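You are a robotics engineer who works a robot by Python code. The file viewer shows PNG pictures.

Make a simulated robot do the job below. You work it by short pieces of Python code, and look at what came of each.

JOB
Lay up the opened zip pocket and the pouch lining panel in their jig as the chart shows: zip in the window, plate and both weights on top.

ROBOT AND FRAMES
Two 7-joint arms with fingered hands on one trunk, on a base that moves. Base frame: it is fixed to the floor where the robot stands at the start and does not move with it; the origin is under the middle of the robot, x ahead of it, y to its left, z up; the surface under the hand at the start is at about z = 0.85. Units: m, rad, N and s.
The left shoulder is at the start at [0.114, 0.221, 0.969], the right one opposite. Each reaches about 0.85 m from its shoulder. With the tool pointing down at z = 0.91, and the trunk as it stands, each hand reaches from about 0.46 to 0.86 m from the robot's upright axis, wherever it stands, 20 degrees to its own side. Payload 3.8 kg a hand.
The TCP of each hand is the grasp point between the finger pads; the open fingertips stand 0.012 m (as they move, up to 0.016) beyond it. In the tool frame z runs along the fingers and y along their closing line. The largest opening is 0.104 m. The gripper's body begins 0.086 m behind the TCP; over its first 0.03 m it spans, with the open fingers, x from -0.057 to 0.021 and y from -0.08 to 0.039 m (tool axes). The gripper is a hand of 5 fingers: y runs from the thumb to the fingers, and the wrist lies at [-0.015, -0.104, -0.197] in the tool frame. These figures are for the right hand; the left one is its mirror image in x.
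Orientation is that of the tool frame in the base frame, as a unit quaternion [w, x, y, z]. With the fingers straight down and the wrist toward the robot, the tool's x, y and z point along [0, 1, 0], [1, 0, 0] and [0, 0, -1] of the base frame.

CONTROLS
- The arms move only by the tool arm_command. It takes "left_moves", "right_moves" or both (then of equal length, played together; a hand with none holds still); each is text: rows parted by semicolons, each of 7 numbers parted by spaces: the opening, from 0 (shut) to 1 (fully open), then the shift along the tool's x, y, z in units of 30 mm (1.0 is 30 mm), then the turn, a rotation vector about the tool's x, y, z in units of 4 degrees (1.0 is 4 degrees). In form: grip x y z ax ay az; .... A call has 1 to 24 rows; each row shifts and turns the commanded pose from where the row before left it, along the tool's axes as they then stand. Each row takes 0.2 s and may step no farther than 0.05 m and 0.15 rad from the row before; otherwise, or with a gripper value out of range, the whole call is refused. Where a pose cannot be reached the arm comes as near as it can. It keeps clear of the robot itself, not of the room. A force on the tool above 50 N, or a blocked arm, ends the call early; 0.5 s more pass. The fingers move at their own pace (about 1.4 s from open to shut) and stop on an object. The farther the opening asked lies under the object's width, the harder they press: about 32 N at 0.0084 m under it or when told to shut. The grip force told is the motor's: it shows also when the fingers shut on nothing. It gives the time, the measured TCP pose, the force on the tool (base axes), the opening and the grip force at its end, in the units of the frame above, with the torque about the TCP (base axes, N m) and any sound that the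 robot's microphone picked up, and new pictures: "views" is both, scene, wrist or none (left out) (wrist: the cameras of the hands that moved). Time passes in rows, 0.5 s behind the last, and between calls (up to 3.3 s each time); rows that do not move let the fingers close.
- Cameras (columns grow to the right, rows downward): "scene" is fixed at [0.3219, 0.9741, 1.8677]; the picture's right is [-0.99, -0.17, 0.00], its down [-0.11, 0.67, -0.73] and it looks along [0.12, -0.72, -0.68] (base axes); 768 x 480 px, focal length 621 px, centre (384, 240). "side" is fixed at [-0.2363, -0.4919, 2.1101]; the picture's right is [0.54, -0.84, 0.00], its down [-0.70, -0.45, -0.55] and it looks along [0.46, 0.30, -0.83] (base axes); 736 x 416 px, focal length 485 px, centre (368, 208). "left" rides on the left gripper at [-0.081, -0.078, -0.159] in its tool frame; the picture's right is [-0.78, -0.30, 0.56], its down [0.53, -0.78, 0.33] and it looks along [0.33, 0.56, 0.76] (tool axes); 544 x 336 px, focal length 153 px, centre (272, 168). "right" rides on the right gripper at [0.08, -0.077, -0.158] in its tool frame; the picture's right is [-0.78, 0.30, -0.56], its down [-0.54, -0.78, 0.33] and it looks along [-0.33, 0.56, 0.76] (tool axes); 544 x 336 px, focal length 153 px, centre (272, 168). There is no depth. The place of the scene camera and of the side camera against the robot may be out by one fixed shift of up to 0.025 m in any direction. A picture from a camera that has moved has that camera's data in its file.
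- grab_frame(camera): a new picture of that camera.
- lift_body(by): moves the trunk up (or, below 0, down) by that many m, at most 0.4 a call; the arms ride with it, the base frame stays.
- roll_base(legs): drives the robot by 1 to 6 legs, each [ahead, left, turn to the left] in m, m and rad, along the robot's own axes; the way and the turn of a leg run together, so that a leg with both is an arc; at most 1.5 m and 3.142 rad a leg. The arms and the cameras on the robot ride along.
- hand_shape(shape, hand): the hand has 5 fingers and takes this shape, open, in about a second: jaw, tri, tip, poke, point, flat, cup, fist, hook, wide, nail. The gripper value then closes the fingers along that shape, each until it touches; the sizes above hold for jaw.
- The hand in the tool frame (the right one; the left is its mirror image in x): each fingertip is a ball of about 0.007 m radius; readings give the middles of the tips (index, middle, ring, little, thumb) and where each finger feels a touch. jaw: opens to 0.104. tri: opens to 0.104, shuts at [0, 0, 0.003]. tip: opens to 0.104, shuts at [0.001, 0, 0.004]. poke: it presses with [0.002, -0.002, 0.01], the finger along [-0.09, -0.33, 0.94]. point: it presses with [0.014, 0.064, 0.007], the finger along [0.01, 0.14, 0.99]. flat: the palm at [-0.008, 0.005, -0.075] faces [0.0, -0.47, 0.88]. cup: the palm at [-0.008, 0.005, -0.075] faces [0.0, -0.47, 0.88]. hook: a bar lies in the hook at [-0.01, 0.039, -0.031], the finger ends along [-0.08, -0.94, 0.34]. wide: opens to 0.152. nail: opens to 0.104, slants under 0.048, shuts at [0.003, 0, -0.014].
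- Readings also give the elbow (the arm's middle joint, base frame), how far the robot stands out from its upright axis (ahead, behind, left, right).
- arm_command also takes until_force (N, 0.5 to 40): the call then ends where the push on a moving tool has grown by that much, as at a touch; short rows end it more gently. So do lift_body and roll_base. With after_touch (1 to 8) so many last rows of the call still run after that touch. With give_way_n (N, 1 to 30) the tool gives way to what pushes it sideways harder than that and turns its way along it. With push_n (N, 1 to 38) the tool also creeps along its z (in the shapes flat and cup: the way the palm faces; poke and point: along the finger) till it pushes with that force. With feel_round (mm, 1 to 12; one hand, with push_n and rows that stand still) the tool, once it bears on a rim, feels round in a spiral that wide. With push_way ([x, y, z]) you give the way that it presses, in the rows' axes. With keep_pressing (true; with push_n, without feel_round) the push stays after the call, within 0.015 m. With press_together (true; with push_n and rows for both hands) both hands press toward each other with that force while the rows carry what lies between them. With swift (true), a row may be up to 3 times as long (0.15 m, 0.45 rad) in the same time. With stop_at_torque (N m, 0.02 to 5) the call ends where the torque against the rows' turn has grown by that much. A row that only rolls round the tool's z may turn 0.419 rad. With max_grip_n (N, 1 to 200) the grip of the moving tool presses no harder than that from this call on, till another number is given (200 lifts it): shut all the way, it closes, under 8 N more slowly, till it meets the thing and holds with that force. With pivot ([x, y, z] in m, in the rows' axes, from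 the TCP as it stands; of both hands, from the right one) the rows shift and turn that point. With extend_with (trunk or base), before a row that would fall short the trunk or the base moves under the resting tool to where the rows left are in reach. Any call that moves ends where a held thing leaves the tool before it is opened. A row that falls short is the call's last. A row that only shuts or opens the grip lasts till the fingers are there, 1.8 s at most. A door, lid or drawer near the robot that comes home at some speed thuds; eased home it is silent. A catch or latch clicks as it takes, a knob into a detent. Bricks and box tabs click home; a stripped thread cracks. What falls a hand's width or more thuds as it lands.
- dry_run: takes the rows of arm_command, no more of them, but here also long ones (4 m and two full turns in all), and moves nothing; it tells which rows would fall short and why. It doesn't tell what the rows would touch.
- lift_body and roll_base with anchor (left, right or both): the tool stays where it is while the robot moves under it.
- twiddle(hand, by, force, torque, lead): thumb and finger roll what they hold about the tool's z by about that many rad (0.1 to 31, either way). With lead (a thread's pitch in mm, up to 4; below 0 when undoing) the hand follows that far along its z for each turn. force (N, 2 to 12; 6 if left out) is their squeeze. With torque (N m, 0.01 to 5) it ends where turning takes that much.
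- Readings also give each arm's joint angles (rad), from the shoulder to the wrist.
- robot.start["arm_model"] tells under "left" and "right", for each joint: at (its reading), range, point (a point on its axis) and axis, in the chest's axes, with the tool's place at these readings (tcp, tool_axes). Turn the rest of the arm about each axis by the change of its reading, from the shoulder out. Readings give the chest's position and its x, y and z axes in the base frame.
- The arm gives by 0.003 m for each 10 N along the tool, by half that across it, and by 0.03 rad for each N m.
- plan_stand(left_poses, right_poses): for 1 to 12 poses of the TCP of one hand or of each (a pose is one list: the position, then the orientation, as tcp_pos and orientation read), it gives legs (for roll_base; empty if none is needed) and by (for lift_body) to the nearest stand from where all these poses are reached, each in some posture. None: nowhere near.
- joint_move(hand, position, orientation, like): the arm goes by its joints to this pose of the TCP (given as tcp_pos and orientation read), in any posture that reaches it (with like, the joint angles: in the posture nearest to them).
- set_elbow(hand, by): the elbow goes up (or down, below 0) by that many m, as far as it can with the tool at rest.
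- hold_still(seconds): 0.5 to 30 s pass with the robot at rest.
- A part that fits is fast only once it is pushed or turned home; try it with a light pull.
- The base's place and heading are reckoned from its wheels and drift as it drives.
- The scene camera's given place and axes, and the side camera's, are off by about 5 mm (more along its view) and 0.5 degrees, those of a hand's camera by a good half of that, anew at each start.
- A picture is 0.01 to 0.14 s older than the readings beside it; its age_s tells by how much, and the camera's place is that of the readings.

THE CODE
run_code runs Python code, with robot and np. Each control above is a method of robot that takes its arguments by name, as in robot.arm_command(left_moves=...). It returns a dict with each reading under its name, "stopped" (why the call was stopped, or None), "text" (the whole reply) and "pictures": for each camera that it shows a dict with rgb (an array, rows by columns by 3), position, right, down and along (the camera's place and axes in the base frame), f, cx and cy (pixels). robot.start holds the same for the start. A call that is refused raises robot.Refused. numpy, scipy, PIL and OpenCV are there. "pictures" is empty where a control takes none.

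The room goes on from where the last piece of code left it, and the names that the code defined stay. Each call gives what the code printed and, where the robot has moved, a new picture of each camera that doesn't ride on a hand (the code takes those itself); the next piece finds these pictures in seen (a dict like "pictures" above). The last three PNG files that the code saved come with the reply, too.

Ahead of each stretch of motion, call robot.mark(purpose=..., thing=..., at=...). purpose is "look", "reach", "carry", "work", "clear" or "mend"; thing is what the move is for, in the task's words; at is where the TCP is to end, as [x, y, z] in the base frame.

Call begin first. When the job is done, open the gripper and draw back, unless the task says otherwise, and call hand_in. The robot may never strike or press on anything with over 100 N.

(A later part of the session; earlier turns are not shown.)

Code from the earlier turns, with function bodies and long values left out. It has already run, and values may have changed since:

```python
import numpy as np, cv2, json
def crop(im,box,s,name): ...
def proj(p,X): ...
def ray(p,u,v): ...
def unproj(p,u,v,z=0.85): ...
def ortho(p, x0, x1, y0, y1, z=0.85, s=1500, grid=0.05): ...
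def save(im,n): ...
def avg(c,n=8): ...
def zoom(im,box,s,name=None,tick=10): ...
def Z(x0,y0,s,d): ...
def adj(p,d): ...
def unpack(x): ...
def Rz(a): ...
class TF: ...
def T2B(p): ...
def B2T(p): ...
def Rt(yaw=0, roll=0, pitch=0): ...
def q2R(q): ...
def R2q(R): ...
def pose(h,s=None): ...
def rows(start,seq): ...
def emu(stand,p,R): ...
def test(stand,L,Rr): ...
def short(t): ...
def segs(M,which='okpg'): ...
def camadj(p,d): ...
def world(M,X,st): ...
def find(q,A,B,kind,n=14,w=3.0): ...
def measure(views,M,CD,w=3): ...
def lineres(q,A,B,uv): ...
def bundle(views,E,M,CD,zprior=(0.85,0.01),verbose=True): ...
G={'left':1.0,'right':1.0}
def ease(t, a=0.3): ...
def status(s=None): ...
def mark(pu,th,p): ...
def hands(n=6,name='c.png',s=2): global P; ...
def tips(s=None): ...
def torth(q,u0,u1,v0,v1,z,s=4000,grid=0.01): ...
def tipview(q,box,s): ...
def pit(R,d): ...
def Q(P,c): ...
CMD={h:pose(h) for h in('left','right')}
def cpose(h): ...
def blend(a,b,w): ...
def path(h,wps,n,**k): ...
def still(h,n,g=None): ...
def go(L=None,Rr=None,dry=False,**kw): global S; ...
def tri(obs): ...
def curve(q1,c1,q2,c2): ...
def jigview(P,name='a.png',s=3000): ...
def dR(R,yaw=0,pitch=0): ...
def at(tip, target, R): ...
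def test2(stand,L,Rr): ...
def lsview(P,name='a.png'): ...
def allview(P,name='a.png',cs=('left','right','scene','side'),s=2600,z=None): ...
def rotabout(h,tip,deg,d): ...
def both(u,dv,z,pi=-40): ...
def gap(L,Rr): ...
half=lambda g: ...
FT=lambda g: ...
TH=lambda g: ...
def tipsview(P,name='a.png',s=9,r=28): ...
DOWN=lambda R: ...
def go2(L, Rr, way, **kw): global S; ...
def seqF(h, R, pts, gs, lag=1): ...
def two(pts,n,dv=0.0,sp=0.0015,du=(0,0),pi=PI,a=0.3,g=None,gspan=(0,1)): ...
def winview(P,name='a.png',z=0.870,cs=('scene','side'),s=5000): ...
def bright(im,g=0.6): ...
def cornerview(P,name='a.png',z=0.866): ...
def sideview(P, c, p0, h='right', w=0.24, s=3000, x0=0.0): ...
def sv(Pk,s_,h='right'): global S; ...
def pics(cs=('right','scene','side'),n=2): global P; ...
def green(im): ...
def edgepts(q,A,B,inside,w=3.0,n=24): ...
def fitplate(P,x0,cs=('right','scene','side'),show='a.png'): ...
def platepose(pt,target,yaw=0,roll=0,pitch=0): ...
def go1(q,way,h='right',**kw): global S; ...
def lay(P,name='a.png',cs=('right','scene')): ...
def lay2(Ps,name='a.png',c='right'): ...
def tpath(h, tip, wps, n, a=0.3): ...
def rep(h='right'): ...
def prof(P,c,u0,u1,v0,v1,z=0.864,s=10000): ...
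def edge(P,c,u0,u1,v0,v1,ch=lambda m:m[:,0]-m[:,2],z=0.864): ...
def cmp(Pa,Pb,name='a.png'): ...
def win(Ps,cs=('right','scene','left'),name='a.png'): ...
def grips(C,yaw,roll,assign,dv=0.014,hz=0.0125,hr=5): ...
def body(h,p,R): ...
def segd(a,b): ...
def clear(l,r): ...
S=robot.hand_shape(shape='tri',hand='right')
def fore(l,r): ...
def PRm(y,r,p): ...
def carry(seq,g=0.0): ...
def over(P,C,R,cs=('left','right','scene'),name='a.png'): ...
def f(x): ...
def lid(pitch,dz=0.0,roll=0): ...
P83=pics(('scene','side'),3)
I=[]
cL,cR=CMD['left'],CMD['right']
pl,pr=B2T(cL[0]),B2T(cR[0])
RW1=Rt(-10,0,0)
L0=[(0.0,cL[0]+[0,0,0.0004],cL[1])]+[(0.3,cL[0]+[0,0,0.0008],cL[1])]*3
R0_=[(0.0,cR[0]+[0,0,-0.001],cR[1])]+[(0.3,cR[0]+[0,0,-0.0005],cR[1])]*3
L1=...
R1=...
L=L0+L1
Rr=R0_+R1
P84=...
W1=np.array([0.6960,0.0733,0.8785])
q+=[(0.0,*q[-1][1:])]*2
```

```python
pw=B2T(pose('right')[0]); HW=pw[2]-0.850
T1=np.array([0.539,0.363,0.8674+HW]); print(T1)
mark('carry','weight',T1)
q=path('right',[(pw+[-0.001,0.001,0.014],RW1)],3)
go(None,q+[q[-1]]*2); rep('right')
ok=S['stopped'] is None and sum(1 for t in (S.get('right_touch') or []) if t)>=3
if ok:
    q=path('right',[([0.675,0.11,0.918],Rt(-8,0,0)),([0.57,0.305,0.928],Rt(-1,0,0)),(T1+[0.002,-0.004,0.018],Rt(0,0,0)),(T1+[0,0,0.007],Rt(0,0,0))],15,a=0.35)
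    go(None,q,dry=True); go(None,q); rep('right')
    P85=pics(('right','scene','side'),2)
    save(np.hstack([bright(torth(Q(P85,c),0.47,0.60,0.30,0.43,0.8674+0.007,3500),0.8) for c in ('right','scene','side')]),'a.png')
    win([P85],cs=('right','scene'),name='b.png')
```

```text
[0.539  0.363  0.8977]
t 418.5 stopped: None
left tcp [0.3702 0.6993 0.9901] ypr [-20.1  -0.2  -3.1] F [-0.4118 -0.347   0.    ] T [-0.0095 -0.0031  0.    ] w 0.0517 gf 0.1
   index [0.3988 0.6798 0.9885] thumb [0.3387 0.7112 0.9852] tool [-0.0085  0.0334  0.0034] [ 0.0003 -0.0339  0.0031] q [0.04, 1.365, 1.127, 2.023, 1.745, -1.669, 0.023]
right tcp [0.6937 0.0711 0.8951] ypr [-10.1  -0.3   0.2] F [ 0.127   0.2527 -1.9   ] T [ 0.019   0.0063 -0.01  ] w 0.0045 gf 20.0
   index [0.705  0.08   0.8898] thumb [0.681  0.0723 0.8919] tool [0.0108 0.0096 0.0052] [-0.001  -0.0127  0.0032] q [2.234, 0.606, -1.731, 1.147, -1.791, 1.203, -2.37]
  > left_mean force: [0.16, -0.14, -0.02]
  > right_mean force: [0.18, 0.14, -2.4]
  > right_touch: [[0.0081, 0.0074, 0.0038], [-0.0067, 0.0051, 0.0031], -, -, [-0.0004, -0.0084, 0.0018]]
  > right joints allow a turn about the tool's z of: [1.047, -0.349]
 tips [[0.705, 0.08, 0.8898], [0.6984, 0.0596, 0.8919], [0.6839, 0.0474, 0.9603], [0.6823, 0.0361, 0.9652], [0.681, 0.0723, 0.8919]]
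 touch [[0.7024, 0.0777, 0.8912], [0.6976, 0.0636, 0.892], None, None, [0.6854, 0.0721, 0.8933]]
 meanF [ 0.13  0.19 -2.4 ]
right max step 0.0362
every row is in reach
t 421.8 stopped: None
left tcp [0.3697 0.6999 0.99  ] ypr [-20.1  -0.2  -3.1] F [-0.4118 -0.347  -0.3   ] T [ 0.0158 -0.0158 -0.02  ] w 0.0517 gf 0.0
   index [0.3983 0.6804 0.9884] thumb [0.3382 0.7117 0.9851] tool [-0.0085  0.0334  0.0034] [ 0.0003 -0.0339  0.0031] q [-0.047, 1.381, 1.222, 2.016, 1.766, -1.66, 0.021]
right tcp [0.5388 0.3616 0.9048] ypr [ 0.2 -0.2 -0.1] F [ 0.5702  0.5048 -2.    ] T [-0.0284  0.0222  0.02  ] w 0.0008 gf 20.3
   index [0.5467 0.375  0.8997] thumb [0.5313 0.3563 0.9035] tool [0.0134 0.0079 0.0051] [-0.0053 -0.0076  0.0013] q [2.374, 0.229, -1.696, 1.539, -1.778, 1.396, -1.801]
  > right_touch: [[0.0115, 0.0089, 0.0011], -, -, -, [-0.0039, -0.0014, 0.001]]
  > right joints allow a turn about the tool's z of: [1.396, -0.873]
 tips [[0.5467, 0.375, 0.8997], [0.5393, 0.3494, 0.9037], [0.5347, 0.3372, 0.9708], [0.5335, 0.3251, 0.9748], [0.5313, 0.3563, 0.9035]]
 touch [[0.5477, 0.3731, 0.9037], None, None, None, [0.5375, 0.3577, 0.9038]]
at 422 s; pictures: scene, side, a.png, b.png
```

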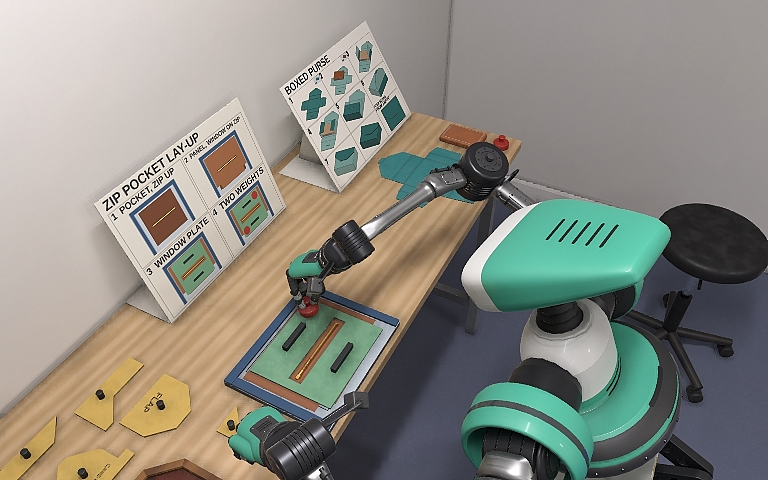

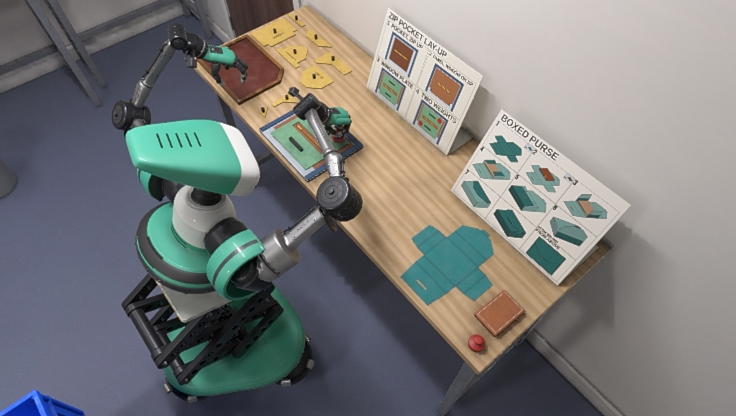

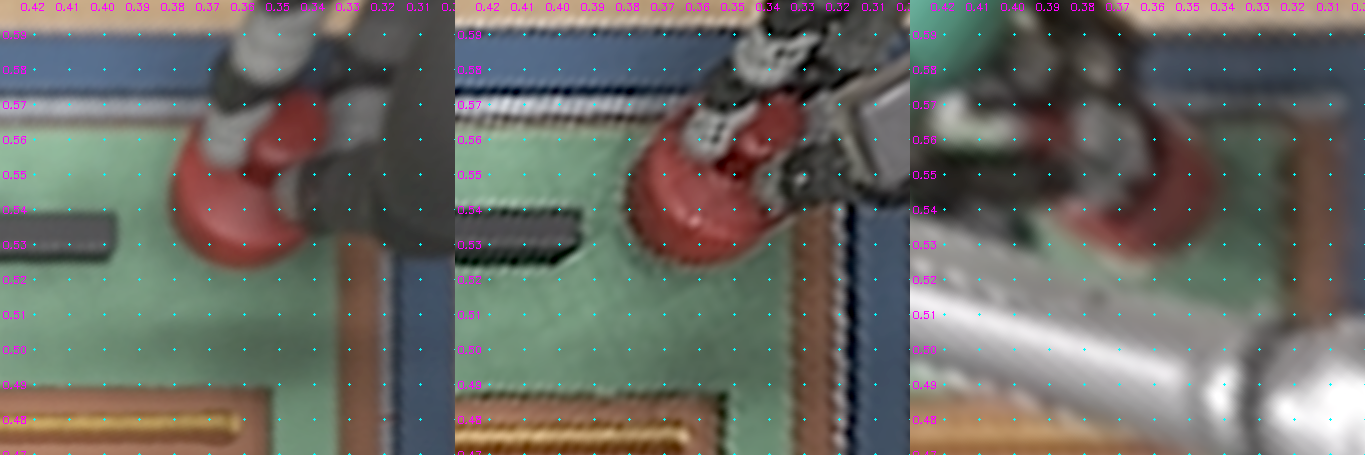

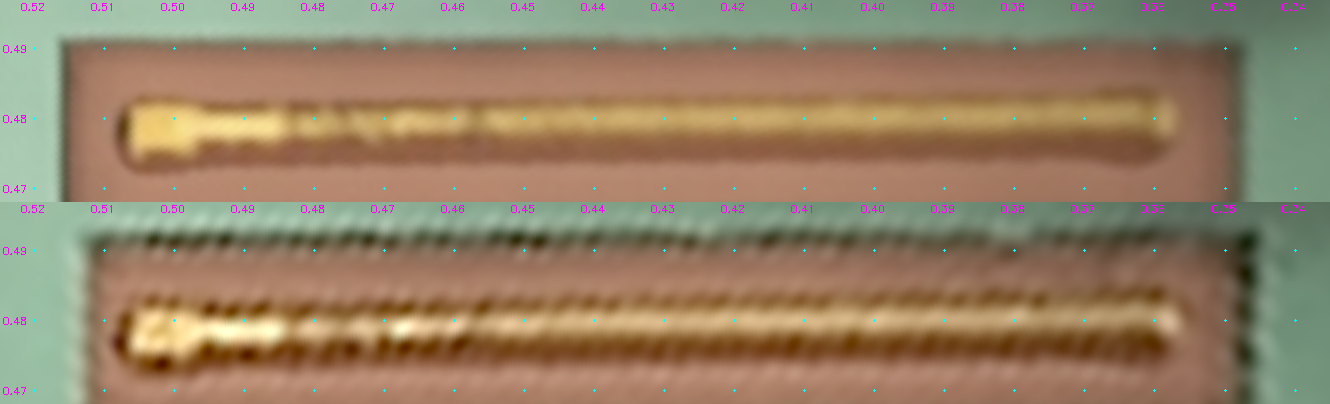

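```python
p0=B2T(CMD['right'][0]); Rc=CMD['right'][1]
q=[(0.0,T2B(p0+d),Rc) for d in([-0.003,0.0015,-0.002],[-0.0065,0.003,-0.005],[-0.007,0.0035,-0.0078],[-0.007,0.0035,-0.0078])]
go(None,q); rep('right')
mark('clear','weight',p0+[-0.007,0.0035,0.03])
go(None,still('right',3,g=0.4)); rep('right')
P86=pics(('right','scene','side'),2)
save(np.hstack([bright(torth(Q(P86,c),0.47,0.60,0.30,0.43,0.881,3500),0.8) for c in ('right','scene','side')]),'a.png')
```

```text
t 422.7 stopped: None
left tcp [0.3694 0.6998 0.9903] ypr [-20.1  -0.1  -3.1] F [0.0635 0.1264 0.2   ] T [ 0.0284 -0.0222 -0.02  ] w 0.0517 gf 0.0
   index [0.3979 0.6803 0.9887] thumb [0.3378 0.7116 0.9854] tool [-0.0085  0.0334  0.0034] [ 0.0003 -0.0339  0.0031] q [-0.047, 1.381, 1.22, 2.016, 1.766, -1.66, 0.021]
right tcp [0.5316 0.3649 0.8994] ypr [ 0.  -0.  -0.4] F [ 0.7582 -0.381   0.5   ] T [ 0.0316 -0.0317 -0.01  ] w 0.0008 gf 20.5
   index [0.5396 0.3783 0.8944] thumb [0.5241 0.3596 0.898 ] tool [0.0134 0.0079 0.0051] [-0.0053 -0.0076  0.0013] q [2.37, 0.229, -1.7, 1.569, -1.791, 1.396, -1.768]
  > right_touch: [[0.0111, 0.0097, 0.003], -, -, -, [-0.0042, -0.0017, 0.0007]]
  > right joints allow a turn about the tool's z of: [1.396, -0.873]
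 tips [[0.5396, 0.3783, 0.8944], [0.5321, 0.3527, 0.8983], [0.5271, 0.3402, 0.9653], [0.5259, 0.3281, 0.9693], [0.5241, 0.3596, 0.898]]
 touch [[0.5414, 0.376, 0.8965], None, None, None, [0.53, 0.3607, 0.8987]]
t 424.6 stopped: None
left tcp [0.3695 0.6999 0.9901] ypr [-20.1  -0.2  -3.1] F [-0.381  -0.7582  0.7   ] T [ 0.0221 -0.0032  0.    ] w 0.0517 gf 0.3
   index [0.3981 0.6804 0.9885] thumb [0.338  0.7118 0.9852] tool [-0.0085  0.0334  0.0034] [ 0.0003 -0.0339  0.0031] q [-0.047, 1.381, 1.222, 2.016, 1.766, -1.66, 0.021]
right tcp [0.5325 0.3655 0.8968] ypr [ 0.1 -0.2 -0.1] F [-0.5702 -0.5048  1.2   ] T [-0.0222 -0.0284  0.    ] w 0.0427 gf 0.1
   index [0.5602 0.3743 0.8933] thumb [0.5038 0.3659 0.8933] tool [0.0088 0.0277 0.0035] [ 0.0004 -0.0287  0.0034] q [2.367, 0.227, -1.702, 1.567, -1.791, 1.396, -1.768]
  > left_mean force: [-0.22, -0.13, -0.12]
  > right_mean force: [-1.06, 0.06, 0.83]
  > right joints allow a turn about the tool's z of: [1.396, -0.873]
 tips [[0.5602, 0.3743, 0.8933], [0.561, 0.3568, 0.8931], [0.526, 0.3403, 0.9518], [0.5243, 0.3297, 0.9598], [0.5038, 0.3659, 0.8933]]
 meanF [-1.03 -0.28  0.83]
at 425 s; pictures: scene, side, a.png
```

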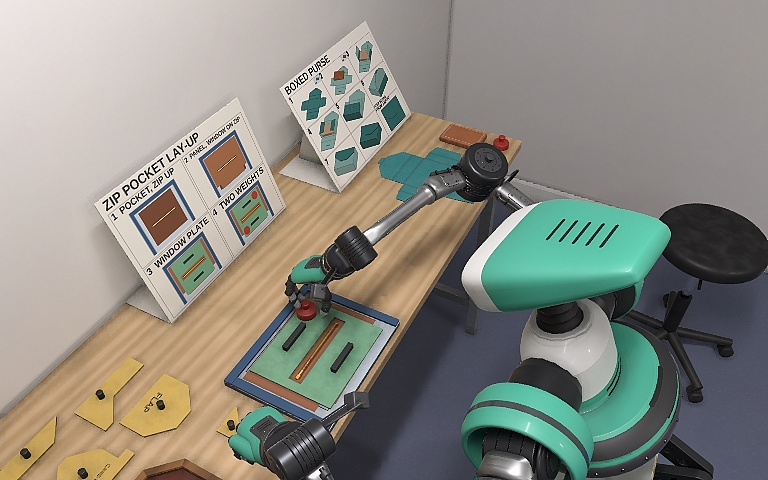

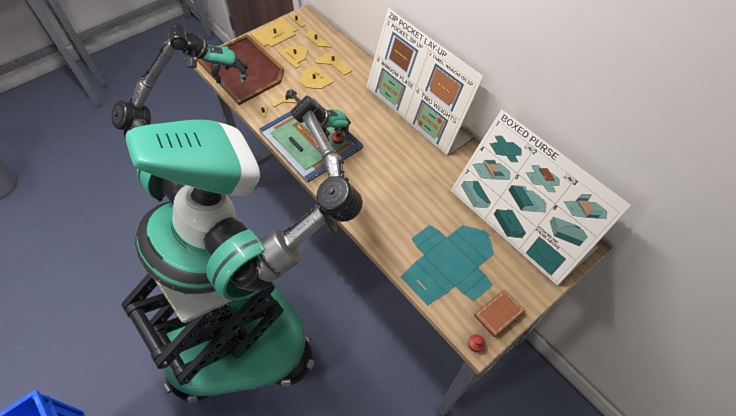

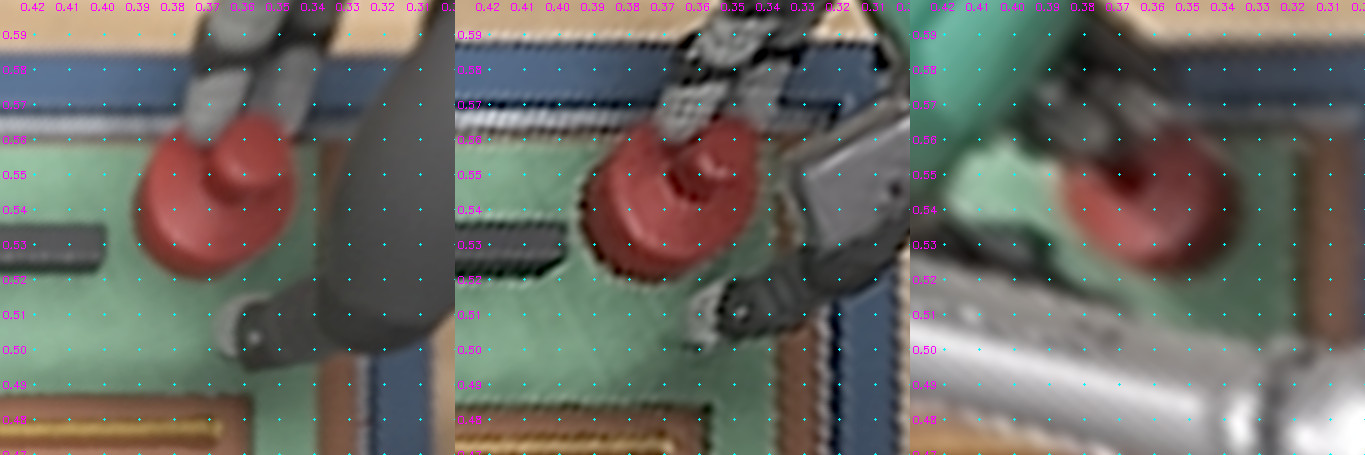

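```python
P87=pics(('scene','side'),3)
save(np.hstack([torth(Q(P87,'side'),0.33,0.58,-0.48,-0.23,z,2700)[:670,:670] for z in(0.852,0.868)]),'a.png')
for yw in(-25,-40,-55):
    R_=Rt(yw,0,0); W2=np.array([0.4045,-0.4065,0.864])
    Ws=[([0.535,0.365,0.94],Rt(0,0,0)),([0.47,0.0,0.97],Rt(yw/2,0,0)),(W2+[0,0,0.06],R_),(W2,R_),(W2+[0,0,0.06],R_),([0.43,0.05,0.95],Rt(yw+35,0,0)),([0.417,0.501,0.93],Rt(yw+70,0,0)),([0.417,0.501,0.881],Rt(yw+70,0,0))]
    print(yw,short(robot.dry_run(right_moves=rows(CMD['right'],[(0.5,T2B(p),R) for p,R in Ws]))['text']))
```

```text
-25 right hand would fall short: row 3, 4, 5, 6 (row 3: joint 7 at its end (1 is at the shoulder); short by 0.056 m and 0.017 rad; another posture of the arm reaches the last pose; with extend_with the robot looks for a place from which the rows are in reach)
-40 every row is in reach
-55 every row is in reach
at 425 s; pictures: scene, side, a.png
```

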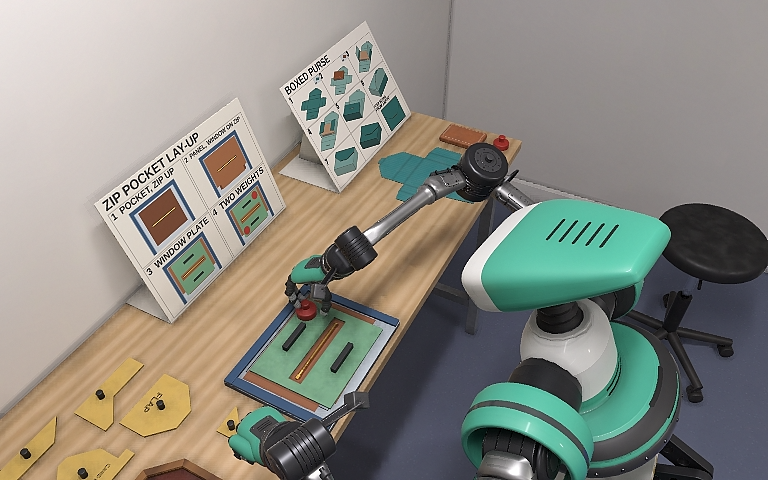

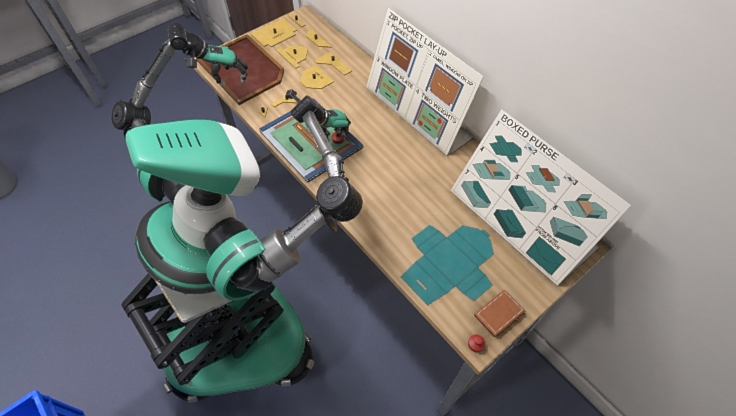

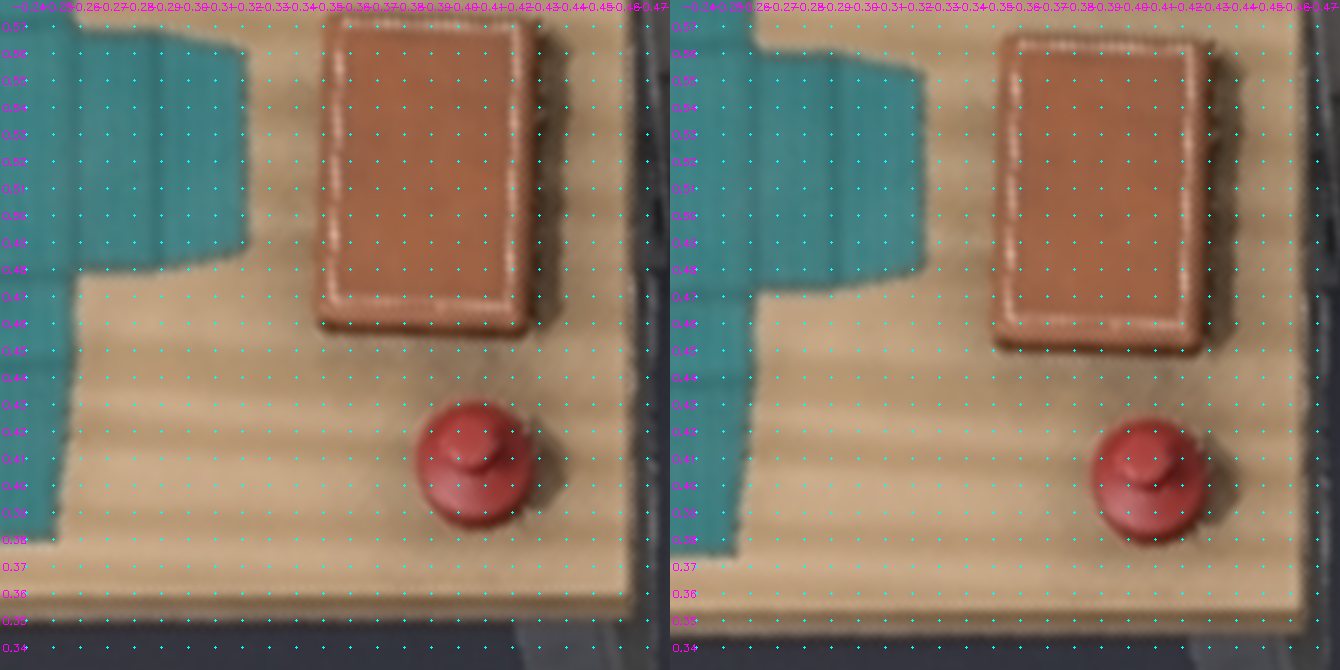

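```python
p0=B2T(CMD['right'][0]); Rc=CMD['right'][1]
q1=[(0.45,T2B(p0+d),Rc) for d in([0.003,0,0.001],[0.005,0,0.007],[0.006,0,0.019],[0.006,-0.002,0.033])]
RW2=Rt(-58,0,0); W2=np.array([0.4045,-0.4065,0.8635])
G['right']=0.45
q2=path('right',[([0.53,0.30,0.95],Rt(-4,0,0)),([0.47,-0.05,0.965],Rt(-32,0,0)),([0.41,-0.37,0.935],Rt(-56,0,0)),(W2+[0,0,0.045],RW2)],24,g=0.62,gspan=(0.2,0.5),a=0.22,start=q1[-1][1:])
print(short(robot.dry_run(right_moves=rows(CMD['right'],q1[-1:]+q2[1::2]))['text']),np.linalg.norm(np.diff([x[1] for x in q2],axis=0),axis=1).max())
mark('clear','weight',B2T(q1[-1][1]))
go(None,q1)
mark('reach','weight',W2)
go(None,q2); rep('right')
P88=pics(('right','scene','side'),3)
save(np.hstack([torth(Q(P88,'right'),0.35,0.47,-0.467,-0.347,z,5000)[:598,:598] for z in(0.864,0.881)]),'a.png')
save(np.hstack([bright(torth(Q(P88,c),0.37,0.60,0.295,0.575,0.866,2600),0.8) for c in ('scene','side')]),'b.png')
```

```text
every row is in reach 0.04369339397853945
t 425.8 stopped: None
left tcp [0.3694 0.6999 0.9901] ypr [-20.1  -0.2  -3.1] F [-1.1706 -0.2823  0.6   ] T [ 0.0158  0.0158 -0.01  ] w 0.0517 gf 0.0
   index [0.398  0.6804 0.9885] thumb [0.3379 0.7117 0.9852] tool [-0.0085  0.0334  0.0034] [ 0.0003 -0.0339  0.0031] q [-0.047, 1.381, 1.22, 2.016, 1.766, -1.66, 0.021]
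right tcp [0.536  0.3642 0.9304] ypr [ 0.1 -0.2 -0.1] F [-0.5061 -0.0622 -0.2   ] T [ 0.0094 -0.0285 -0.03  ] w 0.046 gf 0.1
   index [0.566  0.3734 0.927 ] thumb [0.5048 0.3641 0.9276] tool [0.0091 0.03   0.0034] [-0.0001 -0.0312  0.0027] q [2.403, 0.218, -1.662, 1.504, -1.745, 1.431, -1.834]
  > right joints allow a turn about the tool's z of: [1.222, -0.873]
t 430.9 stopped: None
left tcp [0.3695 0.6997 0.99  ] ypr [-20.1  -0.2  -3.3] F [0.3483 0.2207 0.2   ] T [0.0127 0.0253 0.    ] w 0.0517 gf 0.1
   index [0.3981 0.6802 0.9886] thumb [0.338  0.7115 0.9849] tool [-0.0085  0.0334  0.0034] [ 0.0003 -0.0339  0.0031] q [-0.047, 1.381, 1.222, 2.016, 1.766, -1.66, 0.021]
right tcp [ 0.4026 -0.4081  0.9081] ypr [-58.1  -0.1  -0.1] F [-0.3477  0.0956  0.7   ] T [0.0285 0.0094 0.01  ] w 0.0642 gf 0.1
   index [ 0.4313 -0.4363  0.9034] thumb [ 0.3823 -0.374   0.9051] tool [0.0095 0.0391 0.0047] [ 0.0008 -0.0397  0.0029] q [2.351, 1.662, -1.546, 1.41, -2.105, 1.491, -2.473]
  > right joints allow a turn about the tool's z of: [1.571, -0.349]
 tips [[0.4313, -0.4363, 0.9034], [0.4152, -0.4458, 0.9046], [0.3777, -0.416, 0.963], [0.3678, -0.4201, 0.9711], [0.3823, -0.374, 0.9051]]
at 431 s; pictures: scene, side, a.png, b.png
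```

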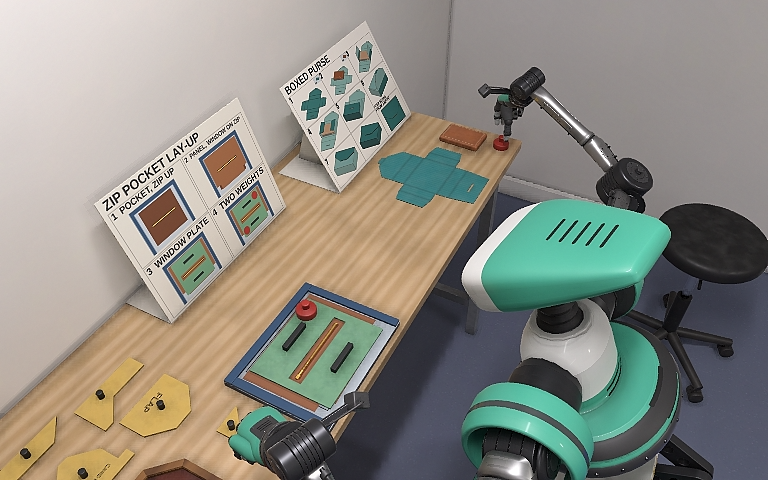

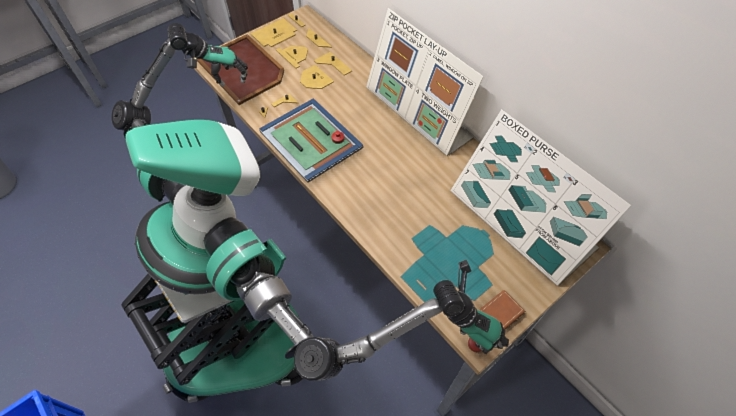

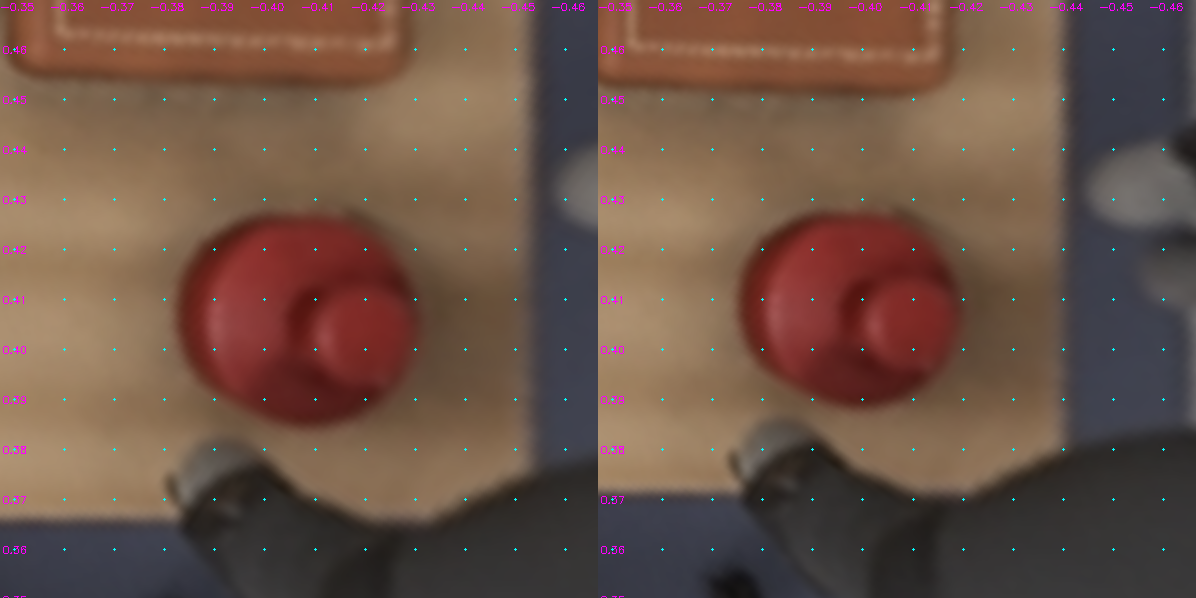

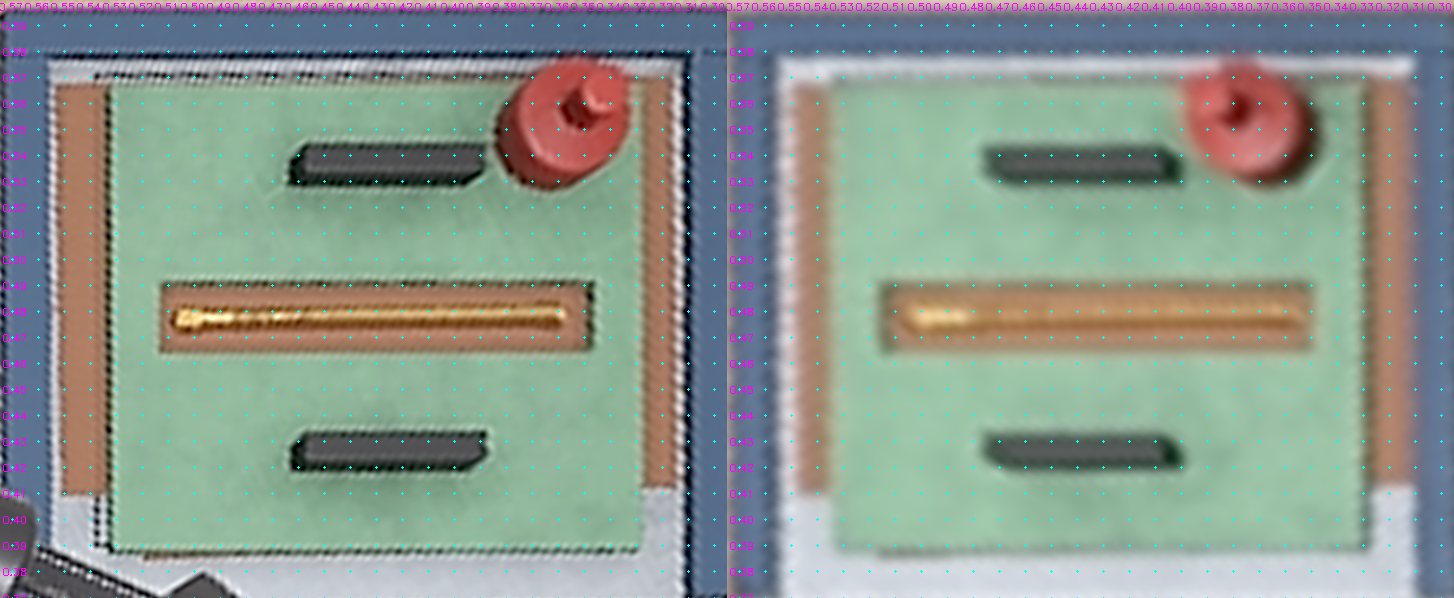

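```python
err=B2T(pose('right')[0])-B2T(CMD['right'][0]); print(err)
W2=np.array([0.4055,-0.4087,0.8640])
tgt=W2-[err[0],err[1],0]
q=path('right',[(tgt+[0,0,0.022],RW2),(tgt,RW2)],7,g=0.57,gspan=(0,0.2))
go(None,q); rep('right')
P89=pics(('right',),2)
save(np.hstack([torth(Q(P89,'right'),0.35,0.47,-0.467,-0.347,z,5000)[:598,:598] for z in(0.860,0.881)]),'a.png')
```

```text
[-0.0013 -0.0011 -0.0003]
t 432.7 stopped: None
left tcp [0.3696 0.6997 0.9899] ypr [-20.1  -0.2  -3.3] F [0.7928 1.1052 1.1   ] T [-0.0221  0.0032  0.03  ] w 0.0517 gf 0.0
   index [0.3982 0.6802 0.9885] thumb [0.3381 0.7116 0.9848] tool [-0.0085  0.0334  0.0034] [ 0.0003 -0.0339  0.0031] q [-0.047, 1.381, 1.22, 2.016, 1.766, -1.66, 0.021]
right tcp [ 0.4055 -0.4065  0.8643] ypr [-58.1  -0.   -0.2] F [-0.2207  0.3483 -0.5   ] T [-0.0063  0.019   0.02  ] w 0.0588 gf 0.1
   index [ 0.4317 -0.4329  0.8606] thumb [ 0.3868 -0.3756  0.8614] tool [0.0083 0.0362 0.0038] [ 0.0004 -0.0362  0.0028] q [2.272, 1.71, -1.6, 1.461, -2.089, 1.379, -2.407]
  > right joints allow a turn about the tool's z of: [1.571, -0.349]
 tips [[0.4317, -0.4329, 0.8606], [0.4176, -0.443, 0.8606], [0.3805, -0.4143, 0.9192], [0.3704, -0.4188, 0.9258], [0.3868, -0.3756, 0.8614]]
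at 433 s; pictures: scene, side, a.png
```

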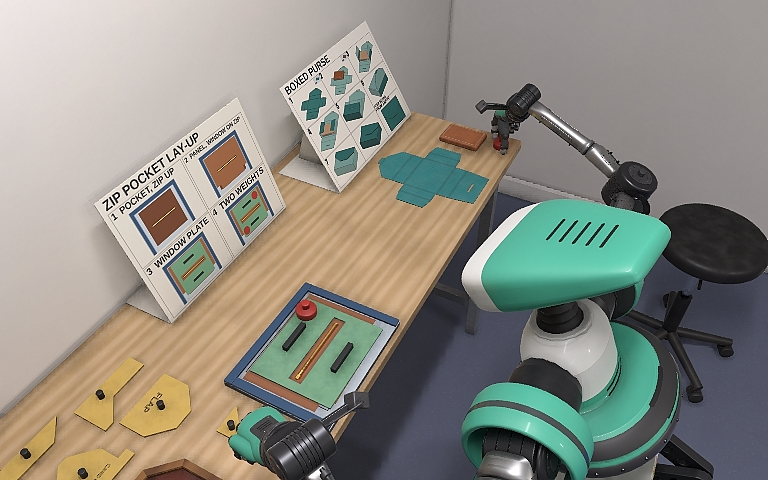

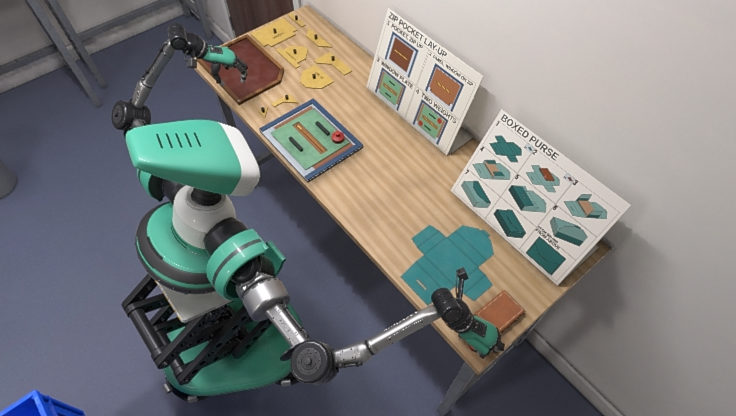

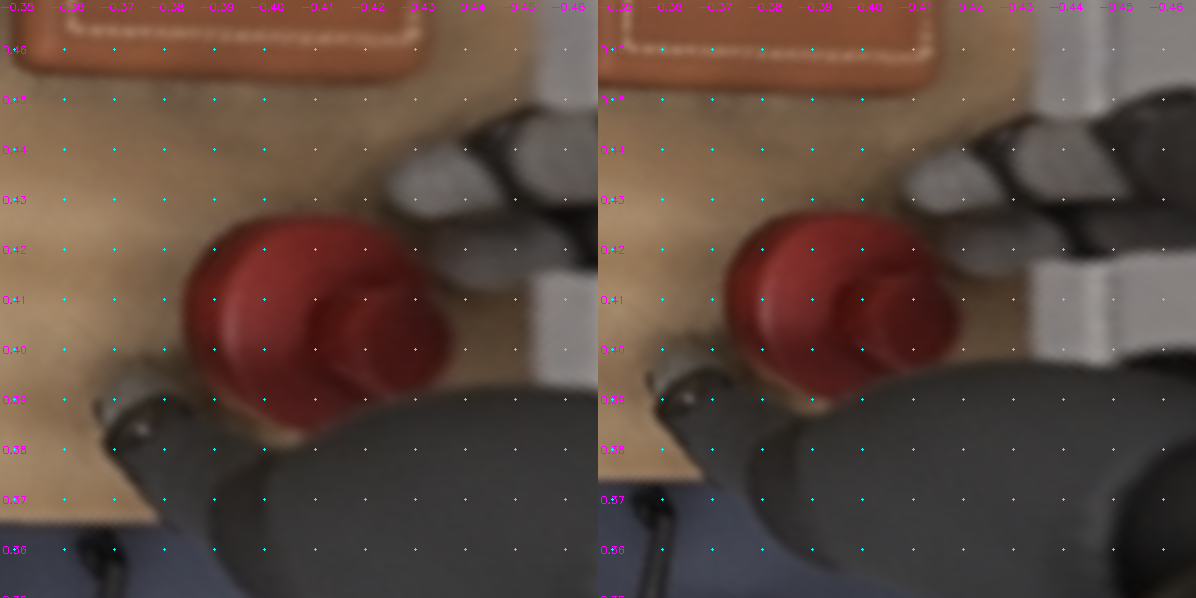

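```python
c0=B2T(CMD['right'][0])+[0,-0.0025,-0.002]
q=path('right',[(c0,RW2)],2); q+=[(0.0,*q[-1][1:])]*3
go(None,q,max_grip_n=15); rep('right')
pw=B2T(pose('right')[0]); HW=pw[2]-0.850
T2=np.array([0.4175,0.501,0.8674+HW])
if sum(1 for t in (S.get('right_touch') or []) if t)>=3:
    mark('carry','weight',T2)
    q=path('right',[(pw+[0,0.001,0.013],RW2)],3)
    go(None,q+[q[-1]]*2); rep('right'); print(S['right_fingertips'],S.get('right_touch'))
```

```text
t 435.2 stopped: None
left tcp [0.3696 0.6996 0.9899] ypr [-20.1  -0.2  -3.1] F [0.2546 0.8217 0.2   ] T [ 0.0001  0.0316 -0.01  ] w 0.0517 gf 0.0
   index [0.3982 0.6801 0.9883] thumb [0.3381 0.7115 0.985 ] tool [-0.0085  0.0334  0.0034] [ 0.0003 -0.0339  0.0031] q [-0.047, 1.381, 1.22, 2.016, 1.766, -1.66, 0.021]
right tcp [ 0.4047 -0.4097  0.8619] ypr [-58.1  -0.   -0.2] F [-0.3169 -0.3156  0.1   ] T [-0.0253 -0.0189 -0.02  ] w 0.0355 gf 15.3
   index [ 0.4247 -0.4257  0.8578] thumb [ 0.3911 -0.3874  0.8592] tool [0.0085 0.0242 0.0042] [ 0.0002 -0.0261  0.0026] q [2.269, 1.709, -1.6, 1.449, -2.087, 1.37, -2.414]
  > left_mean force: [-0.27, 0.07, -0.36]
  > right_mean force: [-0.38, 0.17, -0.09]
  > right_touch: [[0.0066, 0.0191, 0.0037], [-0.0079, 0.0197, 0.0041], -, -, [0.0012, -0.0216, 0.0038]]
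  > right joints allow a turn about the tool's z of: [1.571, -0.349]
 tips [[0.4247, -0.4257, 0.8578], [0.4112, -0.4345, 0.8585], [0.3799, -0.4165, 0.925], [0.3698, -0.4229, 0.9302], [0.3911, -0.3874, 0.8592]]
 touch [[0.4204, -0.4224, 0.8583], [0.4084, -0.4306, 0.8579], None, None, [0.3943, -0.3907, 0.858]]
 meanF [-0.41  0.04 -0.09]
t 436.3 stopped: None
left tcp [0.3698 0.6995 0.99  ] ypr [-20.1  -0.1  -3.1] F [ 0.5055 -0.254   0.5   ] T [0.0063 0.0126 0.01  ] w 0.0517 gf 0.1
   index [0.3983 0.68   0.9884] thumb [0.3382 0.7113 0.9851] tool [-0.0085  0.0334  0.0034] [ 0.0003 -0.0339  0.0031] q [-0.047, 1.381, 1.222, 2.016, 1.766, -1.66, 0.021]
right tcp [ 0.4036 -0.4104  0.8746] ypr [-58.2   0.    0.3] F [ 0.0937 -0.601  -2.3   ] T [-0.0031  0.0095 -0.02  ] w 0.0354 gf 15.2
   index [ 0.4235 -0.4265  0.8703] thumb [ 0.39   -0.3881  0.8722] tool [0.0085 0.0242 0.0042] [ 0.0002 -0.0261  0.0026] q [2.278, 1.693, -1.571, 1.429, -2.082, 1.407, -2.436]
  > left_mean force: [-0.21, -0.14, -0.12]
  > right_mean force: [0.36, 0.22, -1.53]
  > right_touch: [[0.0064, 0.0188, 0.0035], [-0.0065, 0.0198, 0.0036], -, -, [0.0003, -0.0214, 0.0033]]
  > right joints allow a turn about the tool's z of: [1.571, -0.349]
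 tips [[0.4235, -0.4265, 0.8703], [0.41, -0.4353, 0.8709], [0.3799, -0.4197, 0.9393], [0.3689, -0.4258, 0.9455], [0.39, -0.3881, 0.8722]]
 touch [[0.4189, -0.423, 0.871], [0.4085, -0.4307, 0.8709], None, None, [0.3926, -0.3921, 0.8714]]
 meanF [ 0.27  0.32 -1.53]
[[0.0085, 0.0242, 0.0042], [-0.0076, 0.0245, 0.0035], [-0.0249, -0.005, -0.0647], [-0.0375, -0.0056, -0.0709], [0.0002, -0.0261, 0.0026]] [[0.0064, 0.0188, 0.0035], [-0.0065, 0.0198, 0.0036], None, None, [0.0003, -0.0214, 0.0033]]
at 436 s; pictures: scene, side
```

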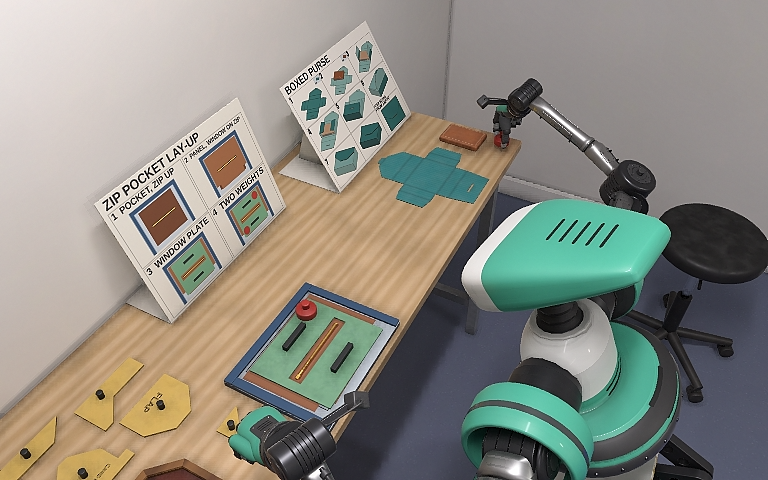

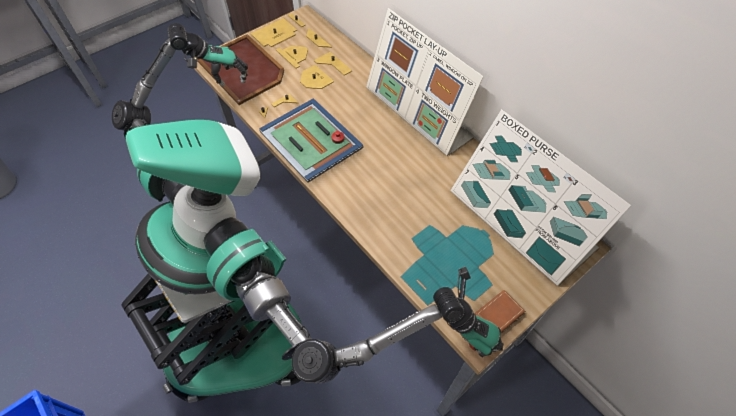

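```python
RE=Rt(25,0,0)
q=path('right',[([0.408,-0.385,0.893],Rt(-56,0,0)),([0.44,0.0,0.918],Rt(-22,0,0)),([0.428,0.40,0.925],Rt(16,0,0)),([0.4185,0.495,0.913],RE)],24,a=0.18)
st=np.linalg.norm(np.diff([CMD['right'][0]]+[x[1] for x in q],axis=0),axis=1).max(); print(st,[B2T(p).round(3).tolist() for g,p,R in q[::3]])
print(clear((B2T(CMD['left'][0]),CMD['left'][1]),(T2,RE)))
d=robot.dry_run(right_moves=rows(CMD['right'],q[1::2]+[(0,T2B(T2),RE)]))['text']; print(short(d))
if st<0.0498 and d.startswith('every row'):
    go(None,q); rep('right'); print(S['right_fingertips'])
    P90=pics(('right','scene'),2)
    save(np.hstack([bright(torth(Q(P90,c),0.37,0.60,0.295,0.575,0.8674,2600),0.8) for c in ('right','scene')]),'b.png')
```

```text
0.0483988293535521 [[0.405, -0.404, 0.879], [0.414, -0.333, 0.901], [0.428, -0.195, 0.912], [0.438, -0.051, 0.917], [0.441, 0.088, 0.92], [0.438, 0.227, 0.923], [0.431, 0.365, 0.925], [0.421, 0.474, 0.916]]
[(0.116, 'cam', 'cam'), (0.124, 'palmA', 'cam'), (0.13, 'cam', 'stalk')]
every row is in reach
t 441.5 stopped: None
left tcp [0.3688 0.7011 0.9897] ypr [-20.1  -0.2  -3.1] F [ 0.315  -0.6331 -0.1   ] T [ 0.0284 -0.0222 -0.04  ] w 0.0517 gf 0.1
   index [0.3974 0.6816 0.9881] thumb [0.3373 0.7129 0.9848] tool [-0.0085  0.0334  0.0034] [ 0.0003 -0.0339  0.0031] q [-0.047, 1.381, 1.222, 2.016, 1.766, -1.66, 0.021]
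right tcp [0.4195 0.4954 0.9169] ypr [25.   0.3  0.2] F [-0.2835  0.5382 -2.1   ] T [ 0.0316 -0.0001 -0.01  ] w 0.0346 gf 14.7
   index [0.4368 0.5129 0.9135] thumb [0.3958 0.4846 0.9144] tool [0.0086 0.023  0.0033] [ 0.0002 -0.0261  0.0026] q [2.307, -0.009, -1.487, 1.581, -1.799, 1.401, -1.922]
  > right_touch: [[0.0081, 0.0188, 0.0033], [-0.0069, 0.0198, 0.0033], -, -, [0.0007, -0.0219, 0.0037]]
  > right joints allow a turn about the tool's z of: [1.047, -0.873]
 tips [[0.4368, 0.5129, 0.9135], [0.4446, 0.4984, 0.912], [0.4267, 0.4716, 0.9825], [0.4307, 0.4589, 0.9877], [0.3958, 0.4846, 0.9144]]
 touch [[0.4332, 0.5107, 0.9136], [0.4404, 0.4975, 0.9135], None, None, [0.3994, 0.4868, 0.9133]]
[[0.0086, 0.023, 0.0033], [-0.0079, 0.024, 0.0048], [-0.0243, -0.0038, -0.0657], [-0.0375, -0.0056, -0.0709], [0.0002, -0.0261, 0.0026]]
at 442 s; pictures: scene, side, b.png
```

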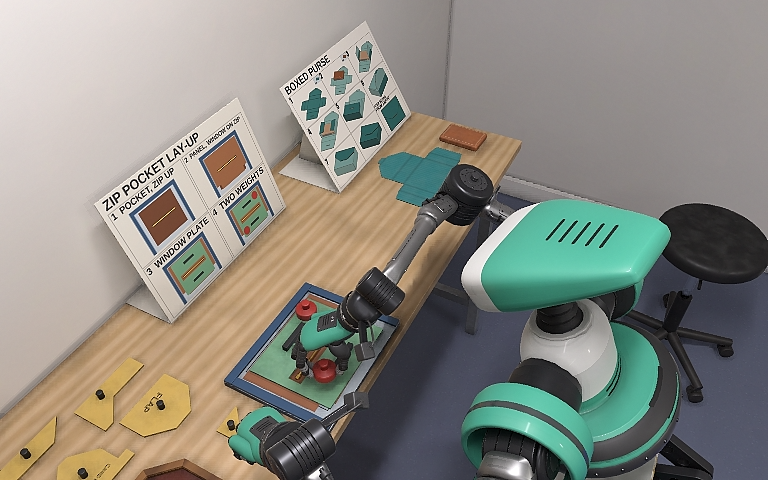

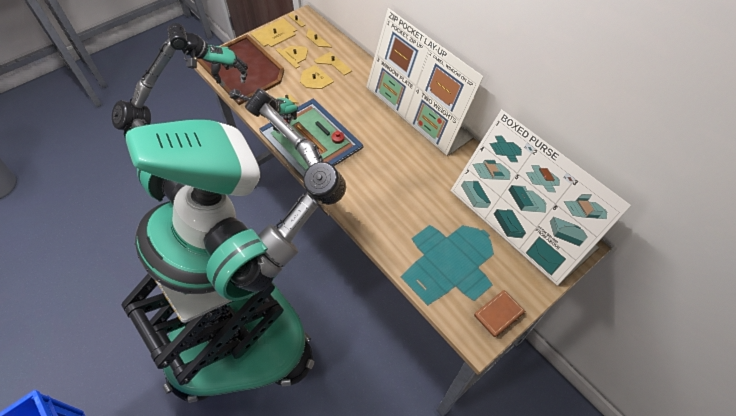

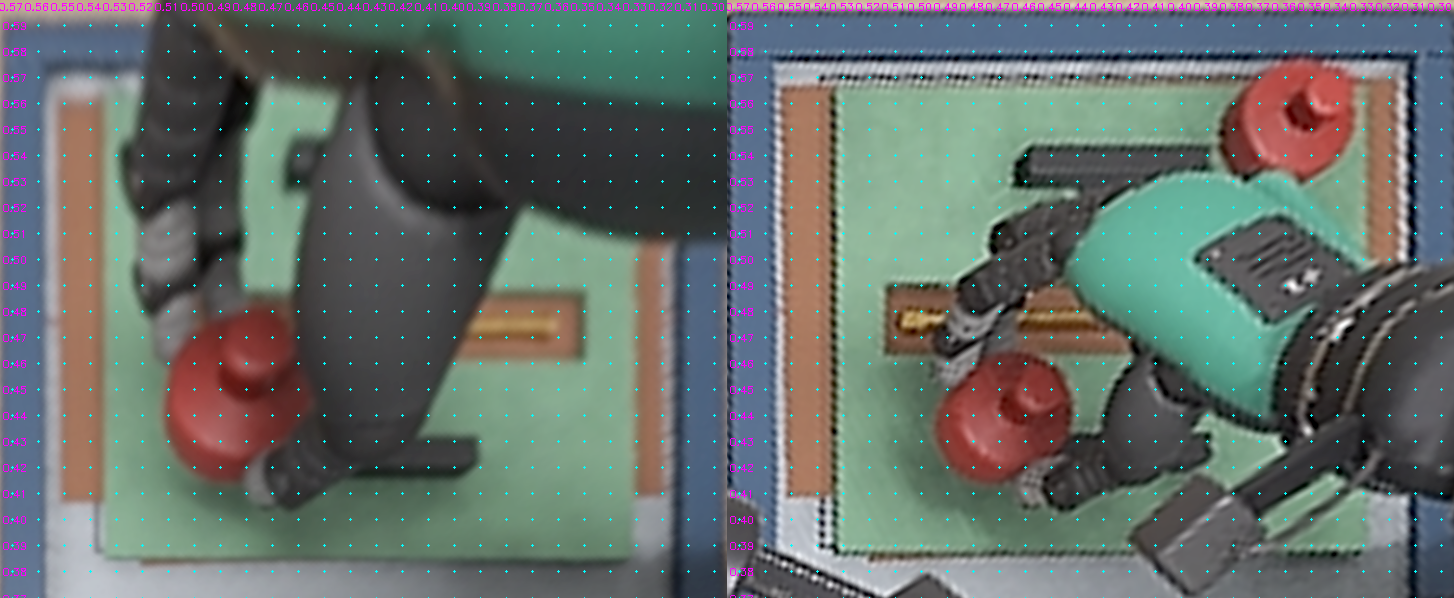

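```python
err=B2T(pose('right')[0])-B2T(CMD['right'][0]); print(err)
T2=np.array([0.4155,0.502,0.8790])
q=path('right',[(T2+[0,0,0.012]-[err[0],err[1],0],RE),(T2-[err[0],err[1],0.005],RE)],9,a=0.2)
mark('carry','weight',T2)
go(None,q,until_force=3.0); rep('right')
```

```text
[0.001  0.0004 0.0039]
t 444.0 stopped: stopped in row 9 (right hand): the force on the tool changed by as much as was asked; the commanded pose now lies on the row's line, as far along as the tool got
left tcp [0.3688 0.7008 0.9897] ypr [-20.1  -0.2  -3.1] F [ 0.0635  0.1264 -0.4   ] T [-0.0063 -0.0126  0.01  ] w 0.0517 gf 0.0
   index [0.3974 0.6813 0.9881] thumb [0.3373 0.7127 0.9848] tool [-0.0085  0.0334  0.0034] [ 0.0003 -0.0339  0.0031] q [-0.049, 1.381, 1.222, 2.016, 1.766, -1.66, 0.021]
right tcp [0.4155 0.5006 0.8804] ypr [24.8  0.3  0.1] F [ 0.6325 -0.0013 -0.3   ] T [ 0.041  -0.0602  0.01  ] w 0.0346 gf 15.2
   index [0.4328 0.5181 0.8771] thumb [0.3917 0.4898 0.8779] tool [0.0086 0.023  0.0033] [ 0.0002 -0.0261  0.0026] q [2.267, -0.023, -1.543, 1.62, -1.857, 1.361, -1.857]
  > right_touch: [[0.0067, 0.0188, 0.0038], [-0.0069, 0.0194, 0.0039], -, -, [0.0011, -0.0218, 0.0031]]
  > right joints allow a turn about the tool's z of: [1.047, -0.873]
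  > stopped in row 9 (right hand): the force on the tool changed by as much as was asked; the commanded pose now lies on the row's line, as far along as the tool got
 tips [[0.4328, 0.5181, 0.8771], [0.4406, 0.5035, 0.8755], [0.4226, 0.4767, 0.946], [0.4265, 0.4639, 0.9511], [0.3917, 0.4898, 0.8779]]
 touch [[0.4297, 0.5146, 0.8766], [0.436, 0.5025, 0.8764], None, None, [0.3952, 0.4924, 0.8774]]
at 444 s; pictures: scene, side
```

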